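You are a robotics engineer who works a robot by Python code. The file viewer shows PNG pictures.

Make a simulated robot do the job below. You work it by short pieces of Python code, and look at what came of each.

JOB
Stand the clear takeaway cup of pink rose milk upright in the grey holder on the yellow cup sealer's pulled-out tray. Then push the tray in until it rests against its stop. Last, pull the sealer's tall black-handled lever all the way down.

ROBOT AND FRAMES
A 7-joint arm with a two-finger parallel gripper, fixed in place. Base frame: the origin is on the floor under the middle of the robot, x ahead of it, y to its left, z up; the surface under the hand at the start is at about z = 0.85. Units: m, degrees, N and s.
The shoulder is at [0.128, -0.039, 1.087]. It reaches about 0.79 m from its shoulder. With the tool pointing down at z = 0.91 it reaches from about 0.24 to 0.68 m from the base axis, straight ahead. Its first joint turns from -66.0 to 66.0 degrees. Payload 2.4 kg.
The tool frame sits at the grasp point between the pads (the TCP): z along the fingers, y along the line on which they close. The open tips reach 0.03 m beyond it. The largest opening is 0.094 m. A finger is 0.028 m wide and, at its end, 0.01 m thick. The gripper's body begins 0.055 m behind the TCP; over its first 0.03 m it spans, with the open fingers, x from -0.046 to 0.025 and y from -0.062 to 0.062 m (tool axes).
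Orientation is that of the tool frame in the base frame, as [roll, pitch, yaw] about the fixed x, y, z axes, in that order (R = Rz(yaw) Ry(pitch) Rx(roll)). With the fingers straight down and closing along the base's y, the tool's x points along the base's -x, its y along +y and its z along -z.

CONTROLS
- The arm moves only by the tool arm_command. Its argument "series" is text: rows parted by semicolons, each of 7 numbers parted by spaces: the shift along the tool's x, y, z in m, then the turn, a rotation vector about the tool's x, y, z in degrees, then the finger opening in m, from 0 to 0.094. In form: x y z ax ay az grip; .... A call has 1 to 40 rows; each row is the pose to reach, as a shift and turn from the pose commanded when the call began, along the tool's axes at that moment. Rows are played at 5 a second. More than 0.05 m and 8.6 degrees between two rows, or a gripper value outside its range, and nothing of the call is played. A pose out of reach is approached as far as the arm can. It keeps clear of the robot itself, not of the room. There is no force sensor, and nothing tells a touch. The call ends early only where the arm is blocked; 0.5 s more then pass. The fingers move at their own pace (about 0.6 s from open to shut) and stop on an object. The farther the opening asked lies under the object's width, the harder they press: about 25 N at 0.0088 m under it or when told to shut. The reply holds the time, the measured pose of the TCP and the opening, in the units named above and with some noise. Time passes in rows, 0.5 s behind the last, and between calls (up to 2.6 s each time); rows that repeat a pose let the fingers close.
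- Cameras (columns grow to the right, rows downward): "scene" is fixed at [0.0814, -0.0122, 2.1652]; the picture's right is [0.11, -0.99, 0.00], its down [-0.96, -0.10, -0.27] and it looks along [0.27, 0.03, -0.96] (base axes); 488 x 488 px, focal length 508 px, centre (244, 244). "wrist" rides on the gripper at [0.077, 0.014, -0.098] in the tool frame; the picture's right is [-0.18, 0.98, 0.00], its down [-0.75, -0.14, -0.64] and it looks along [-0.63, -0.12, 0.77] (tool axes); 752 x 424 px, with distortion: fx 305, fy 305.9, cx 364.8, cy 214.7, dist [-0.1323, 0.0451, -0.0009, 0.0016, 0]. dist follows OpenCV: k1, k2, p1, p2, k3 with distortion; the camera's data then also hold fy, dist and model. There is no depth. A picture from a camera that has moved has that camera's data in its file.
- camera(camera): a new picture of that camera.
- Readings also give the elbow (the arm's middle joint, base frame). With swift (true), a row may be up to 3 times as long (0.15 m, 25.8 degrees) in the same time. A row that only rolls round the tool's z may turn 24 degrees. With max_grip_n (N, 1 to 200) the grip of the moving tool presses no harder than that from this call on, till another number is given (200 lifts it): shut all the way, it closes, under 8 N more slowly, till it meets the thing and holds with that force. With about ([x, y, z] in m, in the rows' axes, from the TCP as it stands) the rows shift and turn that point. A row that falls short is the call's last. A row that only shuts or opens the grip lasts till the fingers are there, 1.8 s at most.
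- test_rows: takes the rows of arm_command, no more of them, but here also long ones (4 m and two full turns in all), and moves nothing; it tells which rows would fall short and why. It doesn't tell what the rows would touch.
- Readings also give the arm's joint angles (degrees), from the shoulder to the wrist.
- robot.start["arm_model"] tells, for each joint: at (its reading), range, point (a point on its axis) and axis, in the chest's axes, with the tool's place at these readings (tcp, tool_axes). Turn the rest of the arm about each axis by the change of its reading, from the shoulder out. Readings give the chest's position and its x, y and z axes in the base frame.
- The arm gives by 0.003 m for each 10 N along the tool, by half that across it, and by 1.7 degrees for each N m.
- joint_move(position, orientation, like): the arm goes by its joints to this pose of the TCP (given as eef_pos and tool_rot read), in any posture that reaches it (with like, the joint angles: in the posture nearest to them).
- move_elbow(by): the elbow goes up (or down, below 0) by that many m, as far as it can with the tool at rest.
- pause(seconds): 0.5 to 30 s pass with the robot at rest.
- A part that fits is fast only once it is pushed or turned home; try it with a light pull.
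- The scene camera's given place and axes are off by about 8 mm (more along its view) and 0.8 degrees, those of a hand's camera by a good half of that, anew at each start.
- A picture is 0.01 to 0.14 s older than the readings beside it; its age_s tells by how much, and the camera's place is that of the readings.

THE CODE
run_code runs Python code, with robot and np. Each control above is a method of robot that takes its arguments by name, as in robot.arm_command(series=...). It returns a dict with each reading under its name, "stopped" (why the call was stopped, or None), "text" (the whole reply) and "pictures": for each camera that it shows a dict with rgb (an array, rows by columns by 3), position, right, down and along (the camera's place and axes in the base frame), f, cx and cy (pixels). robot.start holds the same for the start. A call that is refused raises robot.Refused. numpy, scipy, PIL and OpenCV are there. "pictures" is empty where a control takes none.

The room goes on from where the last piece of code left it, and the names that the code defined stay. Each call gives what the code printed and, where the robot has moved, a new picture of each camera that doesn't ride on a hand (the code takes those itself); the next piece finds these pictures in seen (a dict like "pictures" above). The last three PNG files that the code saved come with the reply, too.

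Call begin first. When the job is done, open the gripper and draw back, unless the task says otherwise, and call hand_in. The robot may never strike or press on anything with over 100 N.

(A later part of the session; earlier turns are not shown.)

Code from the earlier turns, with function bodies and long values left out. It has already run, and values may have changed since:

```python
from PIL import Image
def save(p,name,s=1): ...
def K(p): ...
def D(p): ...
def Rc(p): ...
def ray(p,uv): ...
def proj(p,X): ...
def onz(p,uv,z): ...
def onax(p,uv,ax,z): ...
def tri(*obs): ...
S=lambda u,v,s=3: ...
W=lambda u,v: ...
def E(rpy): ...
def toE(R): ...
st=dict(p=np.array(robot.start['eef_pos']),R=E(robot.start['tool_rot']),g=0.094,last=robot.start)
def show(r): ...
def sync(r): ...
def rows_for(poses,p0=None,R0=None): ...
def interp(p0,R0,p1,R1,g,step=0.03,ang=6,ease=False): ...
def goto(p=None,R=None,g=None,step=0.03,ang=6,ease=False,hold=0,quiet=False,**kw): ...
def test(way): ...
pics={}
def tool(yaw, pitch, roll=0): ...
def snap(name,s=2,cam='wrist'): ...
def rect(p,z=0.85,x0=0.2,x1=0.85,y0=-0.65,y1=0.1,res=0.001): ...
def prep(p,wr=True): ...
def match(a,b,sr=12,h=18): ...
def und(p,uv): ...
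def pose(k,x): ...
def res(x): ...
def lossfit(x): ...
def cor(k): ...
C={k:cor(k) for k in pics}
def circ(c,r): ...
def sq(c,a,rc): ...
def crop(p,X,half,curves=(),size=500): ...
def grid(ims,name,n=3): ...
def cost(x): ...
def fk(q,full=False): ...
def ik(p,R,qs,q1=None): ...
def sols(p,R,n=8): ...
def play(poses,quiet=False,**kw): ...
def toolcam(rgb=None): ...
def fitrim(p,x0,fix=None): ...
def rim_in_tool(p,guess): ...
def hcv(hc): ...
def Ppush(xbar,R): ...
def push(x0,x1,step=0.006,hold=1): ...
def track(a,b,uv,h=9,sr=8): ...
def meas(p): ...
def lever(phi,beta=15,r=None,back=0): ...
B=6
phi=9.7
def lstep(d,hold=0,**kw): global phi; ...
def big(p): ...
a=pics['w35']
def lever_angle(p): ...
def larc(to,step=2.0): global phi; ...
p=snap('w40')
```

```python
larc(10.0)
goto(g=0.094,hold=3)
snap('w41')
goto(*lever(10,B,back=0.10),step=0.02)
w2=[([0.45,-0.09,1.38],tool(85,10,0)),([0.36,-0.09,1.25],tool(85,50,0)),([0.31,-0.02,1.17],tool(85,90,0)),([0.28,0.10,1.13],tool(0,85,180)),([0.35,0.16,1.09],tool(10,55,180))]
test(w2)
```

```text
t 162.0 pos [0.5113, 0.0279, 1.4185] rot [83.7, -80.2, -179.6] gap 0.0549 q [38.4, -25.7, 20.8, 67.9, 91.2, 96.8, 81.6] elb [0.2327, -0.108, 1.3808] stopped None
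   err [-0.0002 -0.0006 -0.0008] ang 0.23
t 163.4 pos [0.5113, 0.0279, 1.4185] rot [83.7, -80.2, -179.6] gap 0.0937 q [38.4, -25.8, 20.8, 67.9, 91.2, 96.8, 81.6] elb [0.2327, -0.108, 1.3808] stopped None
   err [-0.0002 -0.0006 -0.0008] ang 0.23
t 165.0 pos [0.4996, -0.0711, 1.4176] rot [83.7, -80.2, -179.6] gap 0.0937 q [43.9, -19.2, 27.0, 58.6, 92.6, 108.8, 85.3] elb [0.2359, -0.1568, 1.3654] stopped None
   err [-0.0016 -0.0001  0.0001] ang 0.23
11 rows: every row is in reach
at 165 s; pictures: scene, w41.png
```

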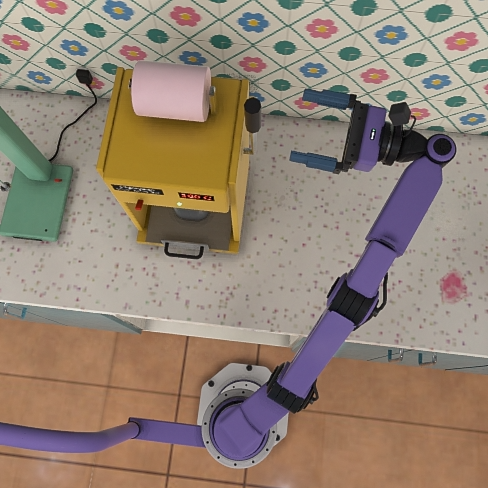

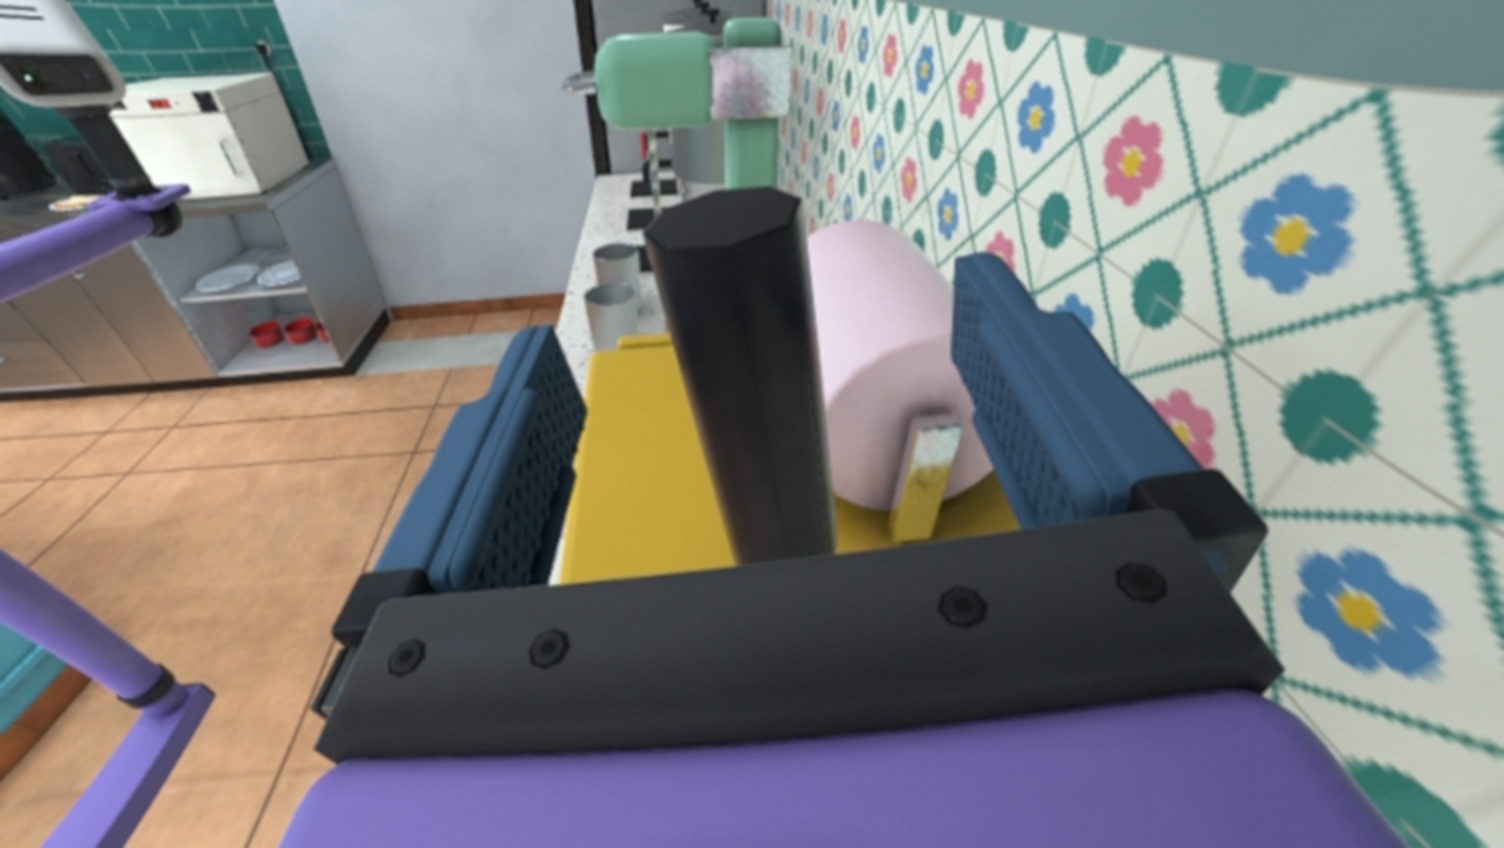

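```python
for p_,R_ in w2: goto(p_,R_,step=0.03,ang=8)
goto(hold=1)
p=snap('w42');C['w42']=cor('w42')
Image.fromarray(p['rgb'][::-1,::-1]).resize((1504,848),Image.LANCZOS).save('w42.png')
cv=[circ([0.542,0.19,1.018],0.047)[::4],np.array([[0.421,y,0.886] for y in np.linspace(0.083,0.299,20)])]
grid([crop(C[k],[0.48,0.19,0.96],150,cv,750)[::-1,::-1] for k in ['w29','w42']],'cmp.png',2)
```

```text
t 165.9 pos [0.4482, -0.0921, 1.38] rot [179.1, -80.4, 86.0] gap 0.0937 q [48.5, -20.0, 19.3, 70.7, 79.5, 113.3, 85.7] elb [0.1955, -0.1595, 1.3872] stopped None
   err [-0.0018 -0.0021  0.    ] ang 0.44
t 167.7 pos [0.3594, -0.0932, 1.2477] rot [-179.8, -40.1, 85.1] gap 0.0937 q [52.6, -29.6, -1.2, 99.5, 37.9, 95.1, 70.8] elb [0.1024, -0.1125, 1.4119] stopped None
   err [-0.0006 -0.0032 -0.0023] ang 0.29
t 169.4 pos [0.311, -0.0214, 1.1678] rot [-179.8, 0.0, 85.0] gap 0.0937 q [29.3, -42.0, -18.7, 122.4, 0.0, 76.5, 107.6] elb [0.0515, -0.0828, 1.4043] stopped None
   err [ 0.001  -0.0014 -0.0022] ang 0.20
t 172.1 pos [0.281, 0.0999, 1.1302] rot [179.7, 4.9, -179.6] gap 0.0937 q [17.7, -63.3, -17.9, 130.4, -3.7, 63.8, 46.8] elb [0.0834, -0.0846, 1.4059] stopped None
   err [ 0.001  -0.0001  0.0002] ang 0.53
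t 173.3 pos [0.3491, 0.1605, 1.0913] rot [180.0, 34.8, -169.7] gap 0.0937 q [10.4, -67.5, -10.0, 141.5, -49.5, 33.2, 85.6] elb [0.1167, -0.0436, 1.4141] stopped None
   err [-0.0009  0.0005  0.0013] ang 0.36
t 173.7 pos [0.3492, 0.1601, 1.0914] rot [180.0, 34.8, -169.8] gap 0.0937 q [10.3, -67.4, -10.0, 141.5, -49.4, 33.2, 85.6] elb [0.1178, -0.0439, 1.4111] stopped None
   err [-0.0008  0.0001  0.0014] ang 0.28
at 174 s; pictures: scene, w42.png, cmp.png
```

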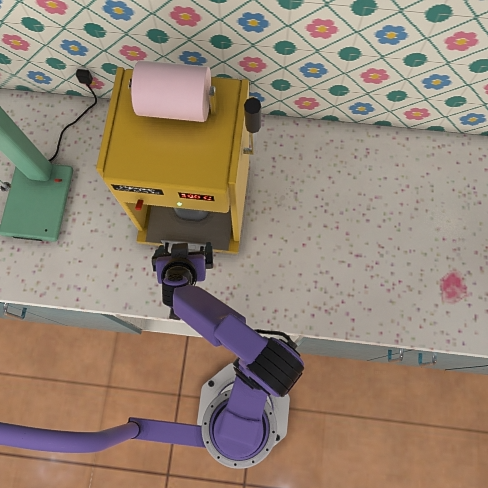

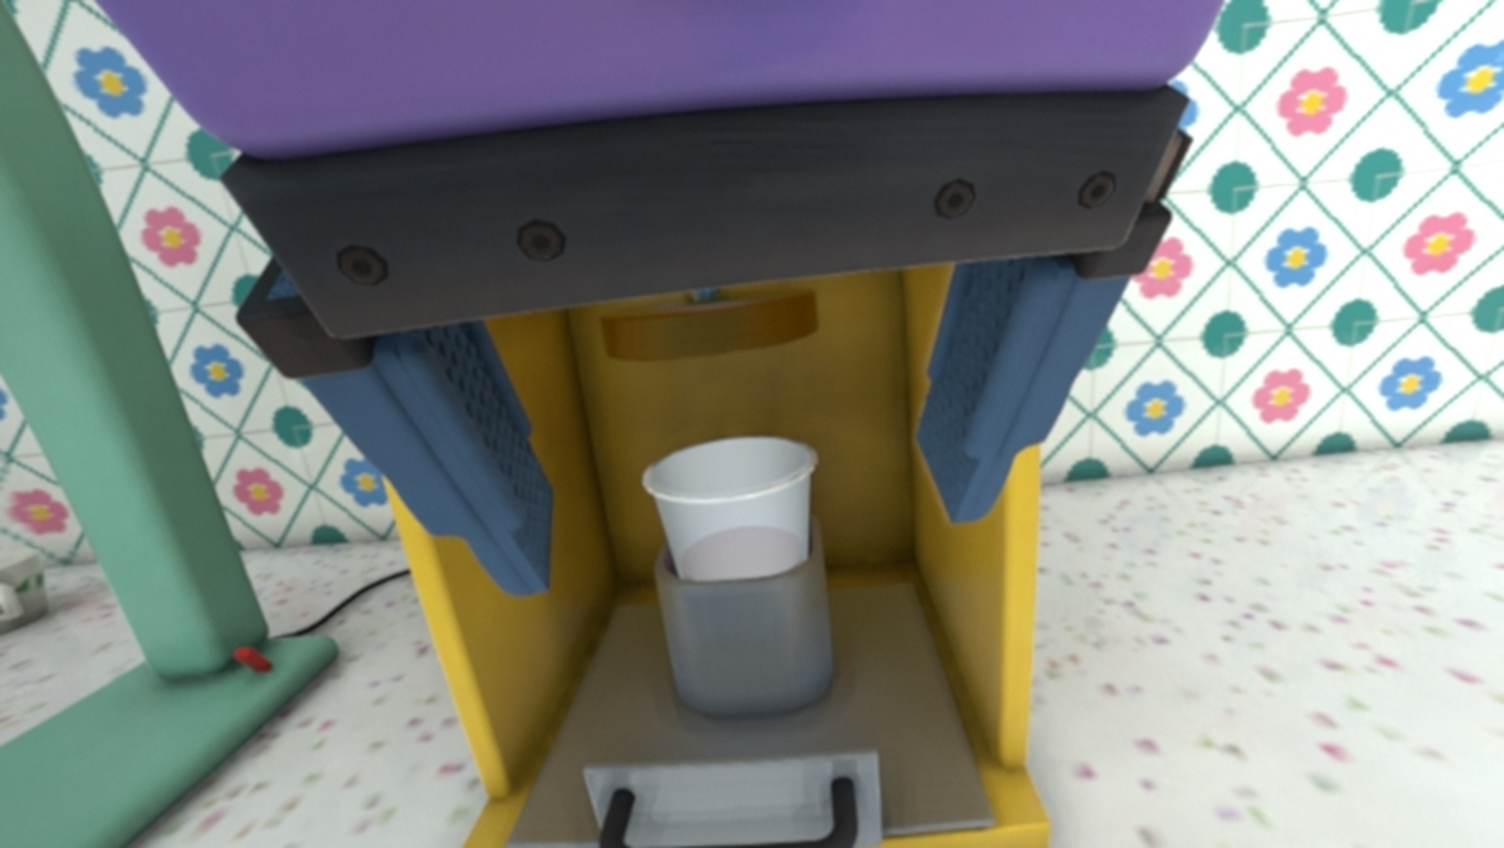

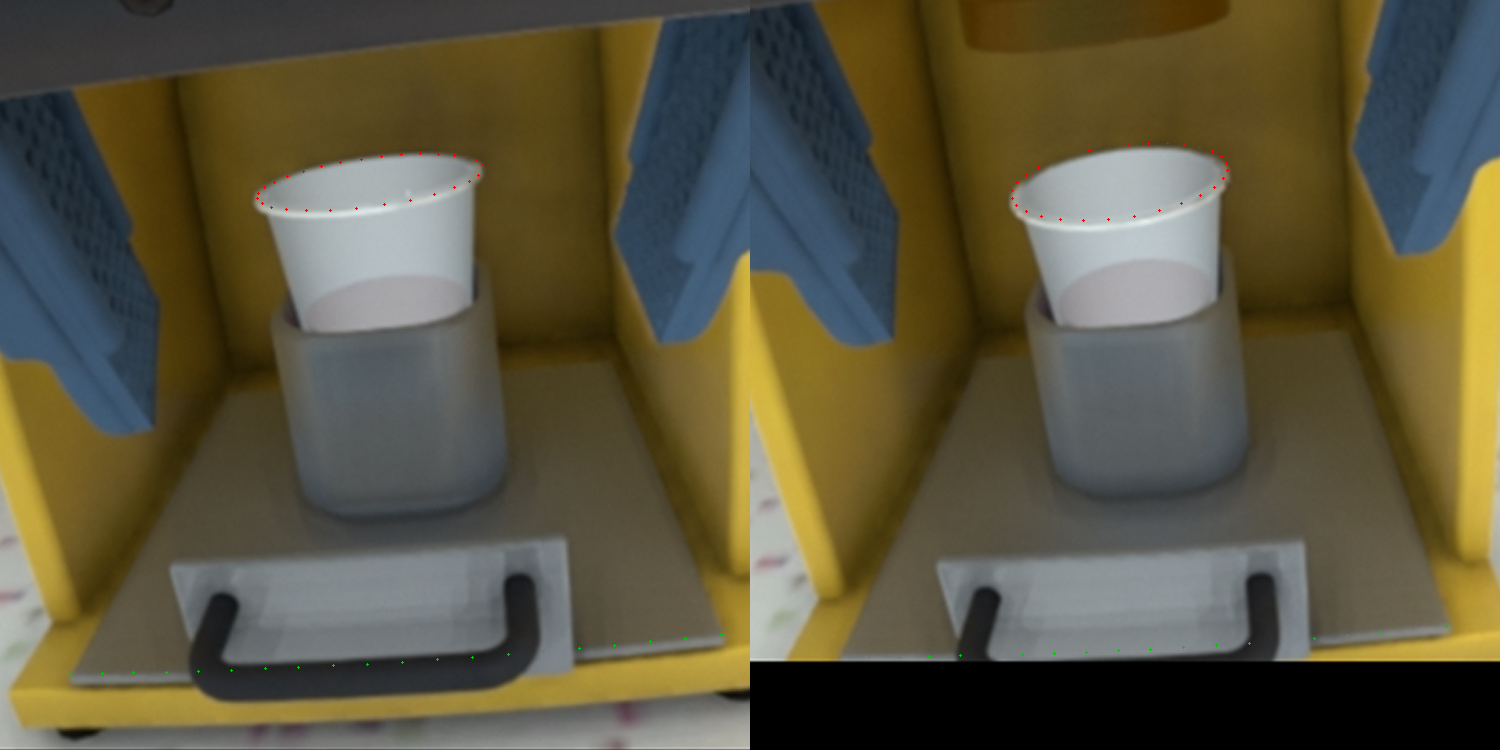

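```python
goto([0.28,0.10,1.15],tool(0,85,180))
goto([0.30,-0.12,1.25],tool(0,90,180),hold=2)
snap('s43',3,'scene')
```

```text
t 175.9 pos [0.2802, 0.098, 1.1492] rot [179.6, 5.1, -179.8] gap 0.0937 q [21.4, -68.0, -17.6, 125.9, -3.7, 67.9, 47.7] elb [0.0831, -0.0955, 1.4053] stopped None
   err [ 0.0002 -0.002  -0.0008] ang 0.47
t 178.4 pos [0.3017, -0.1211, 1.2495] rot [180.0, 0.0, -179.7] gap 0.0937 q [53.1, -49.3, -14.3, 101.6, 0.1, 92.7, -4.1] elb [0.0357, -0.1023, 1.4094] stopped None
   err [ 0.0017 -0.0011 -0.0005] ang 0.30
at 178 s; pictures: scene, s43.png
```

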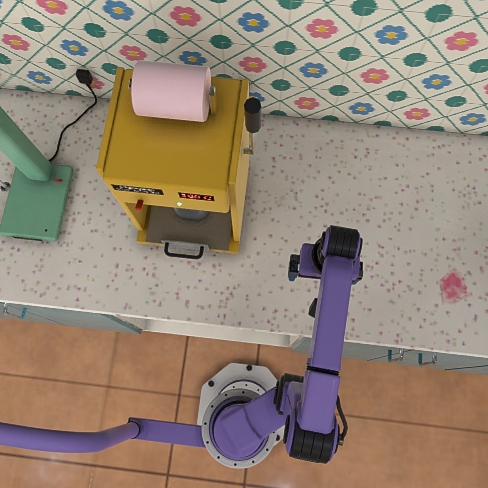

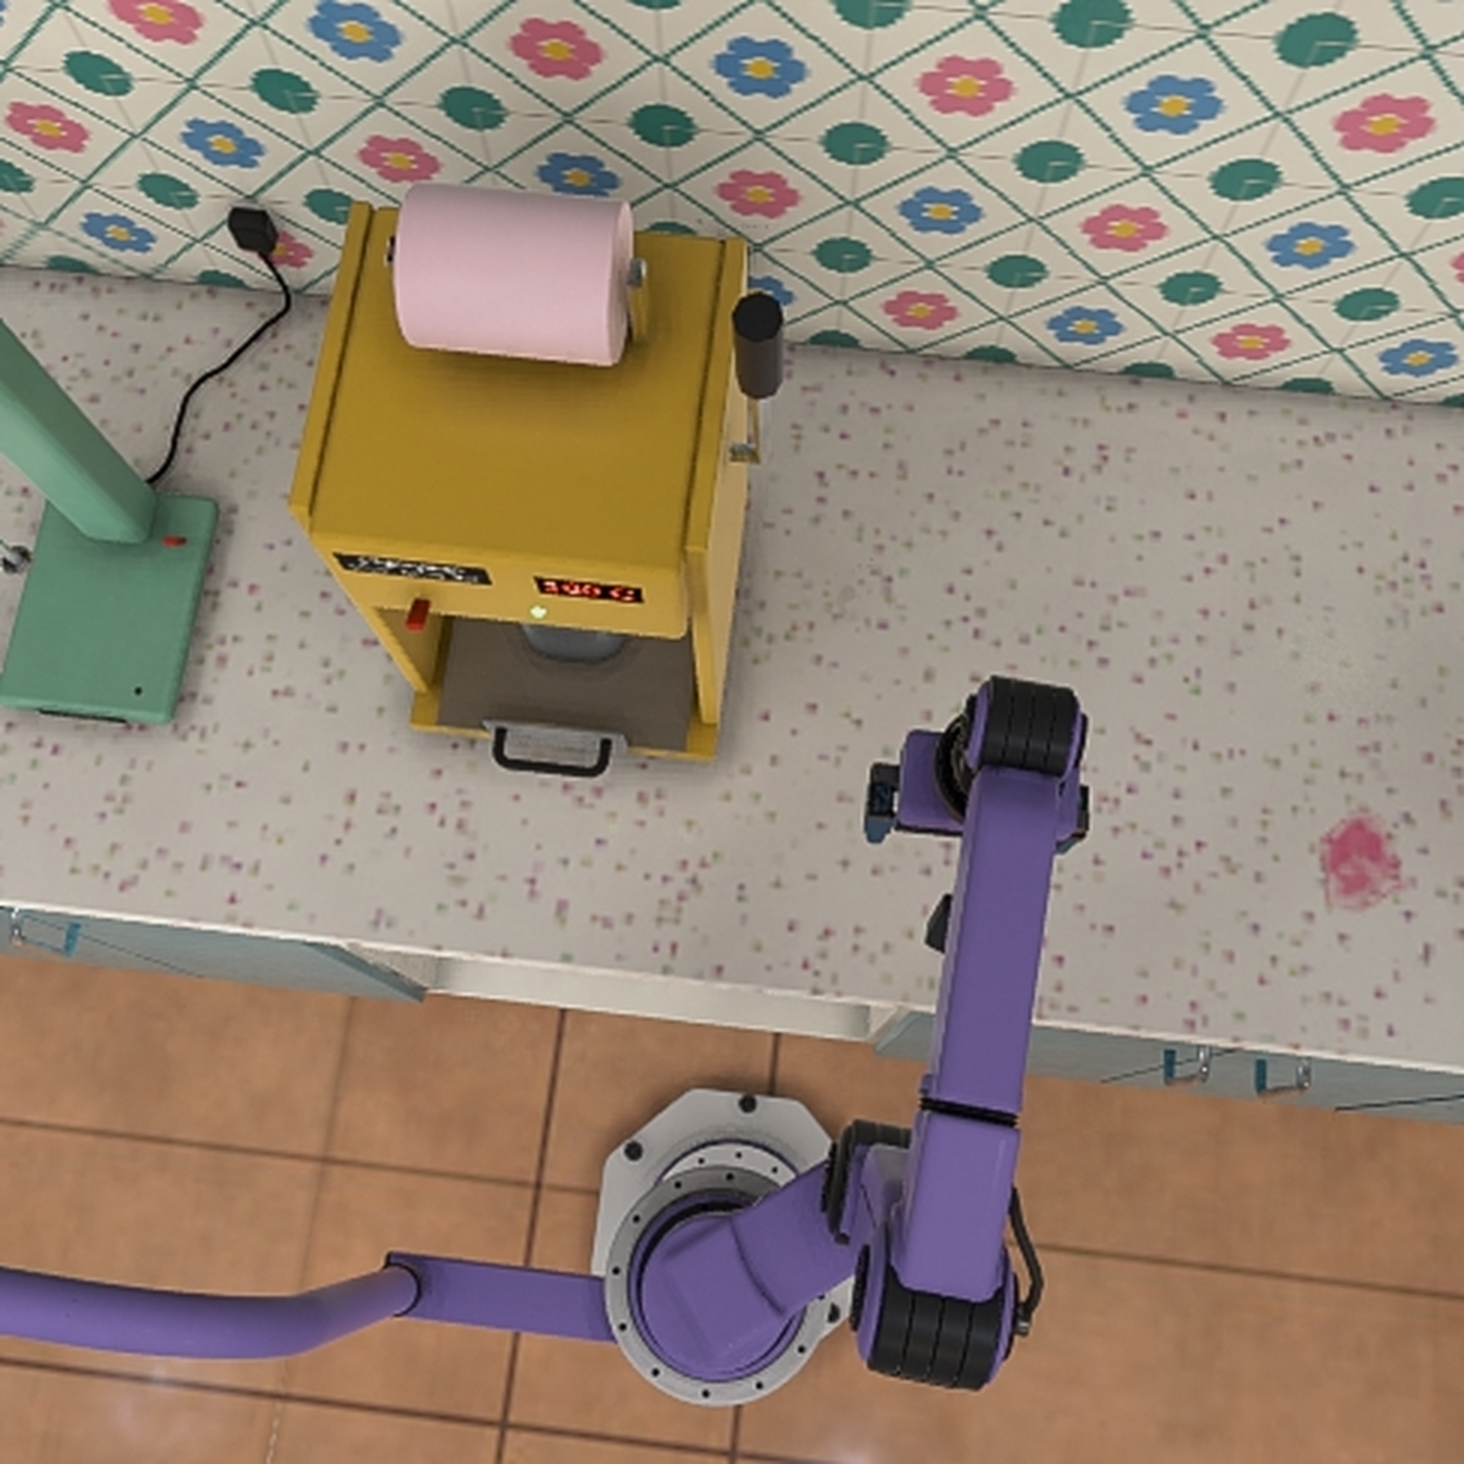

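Request:
hand_in()

```text
Handed in.
```

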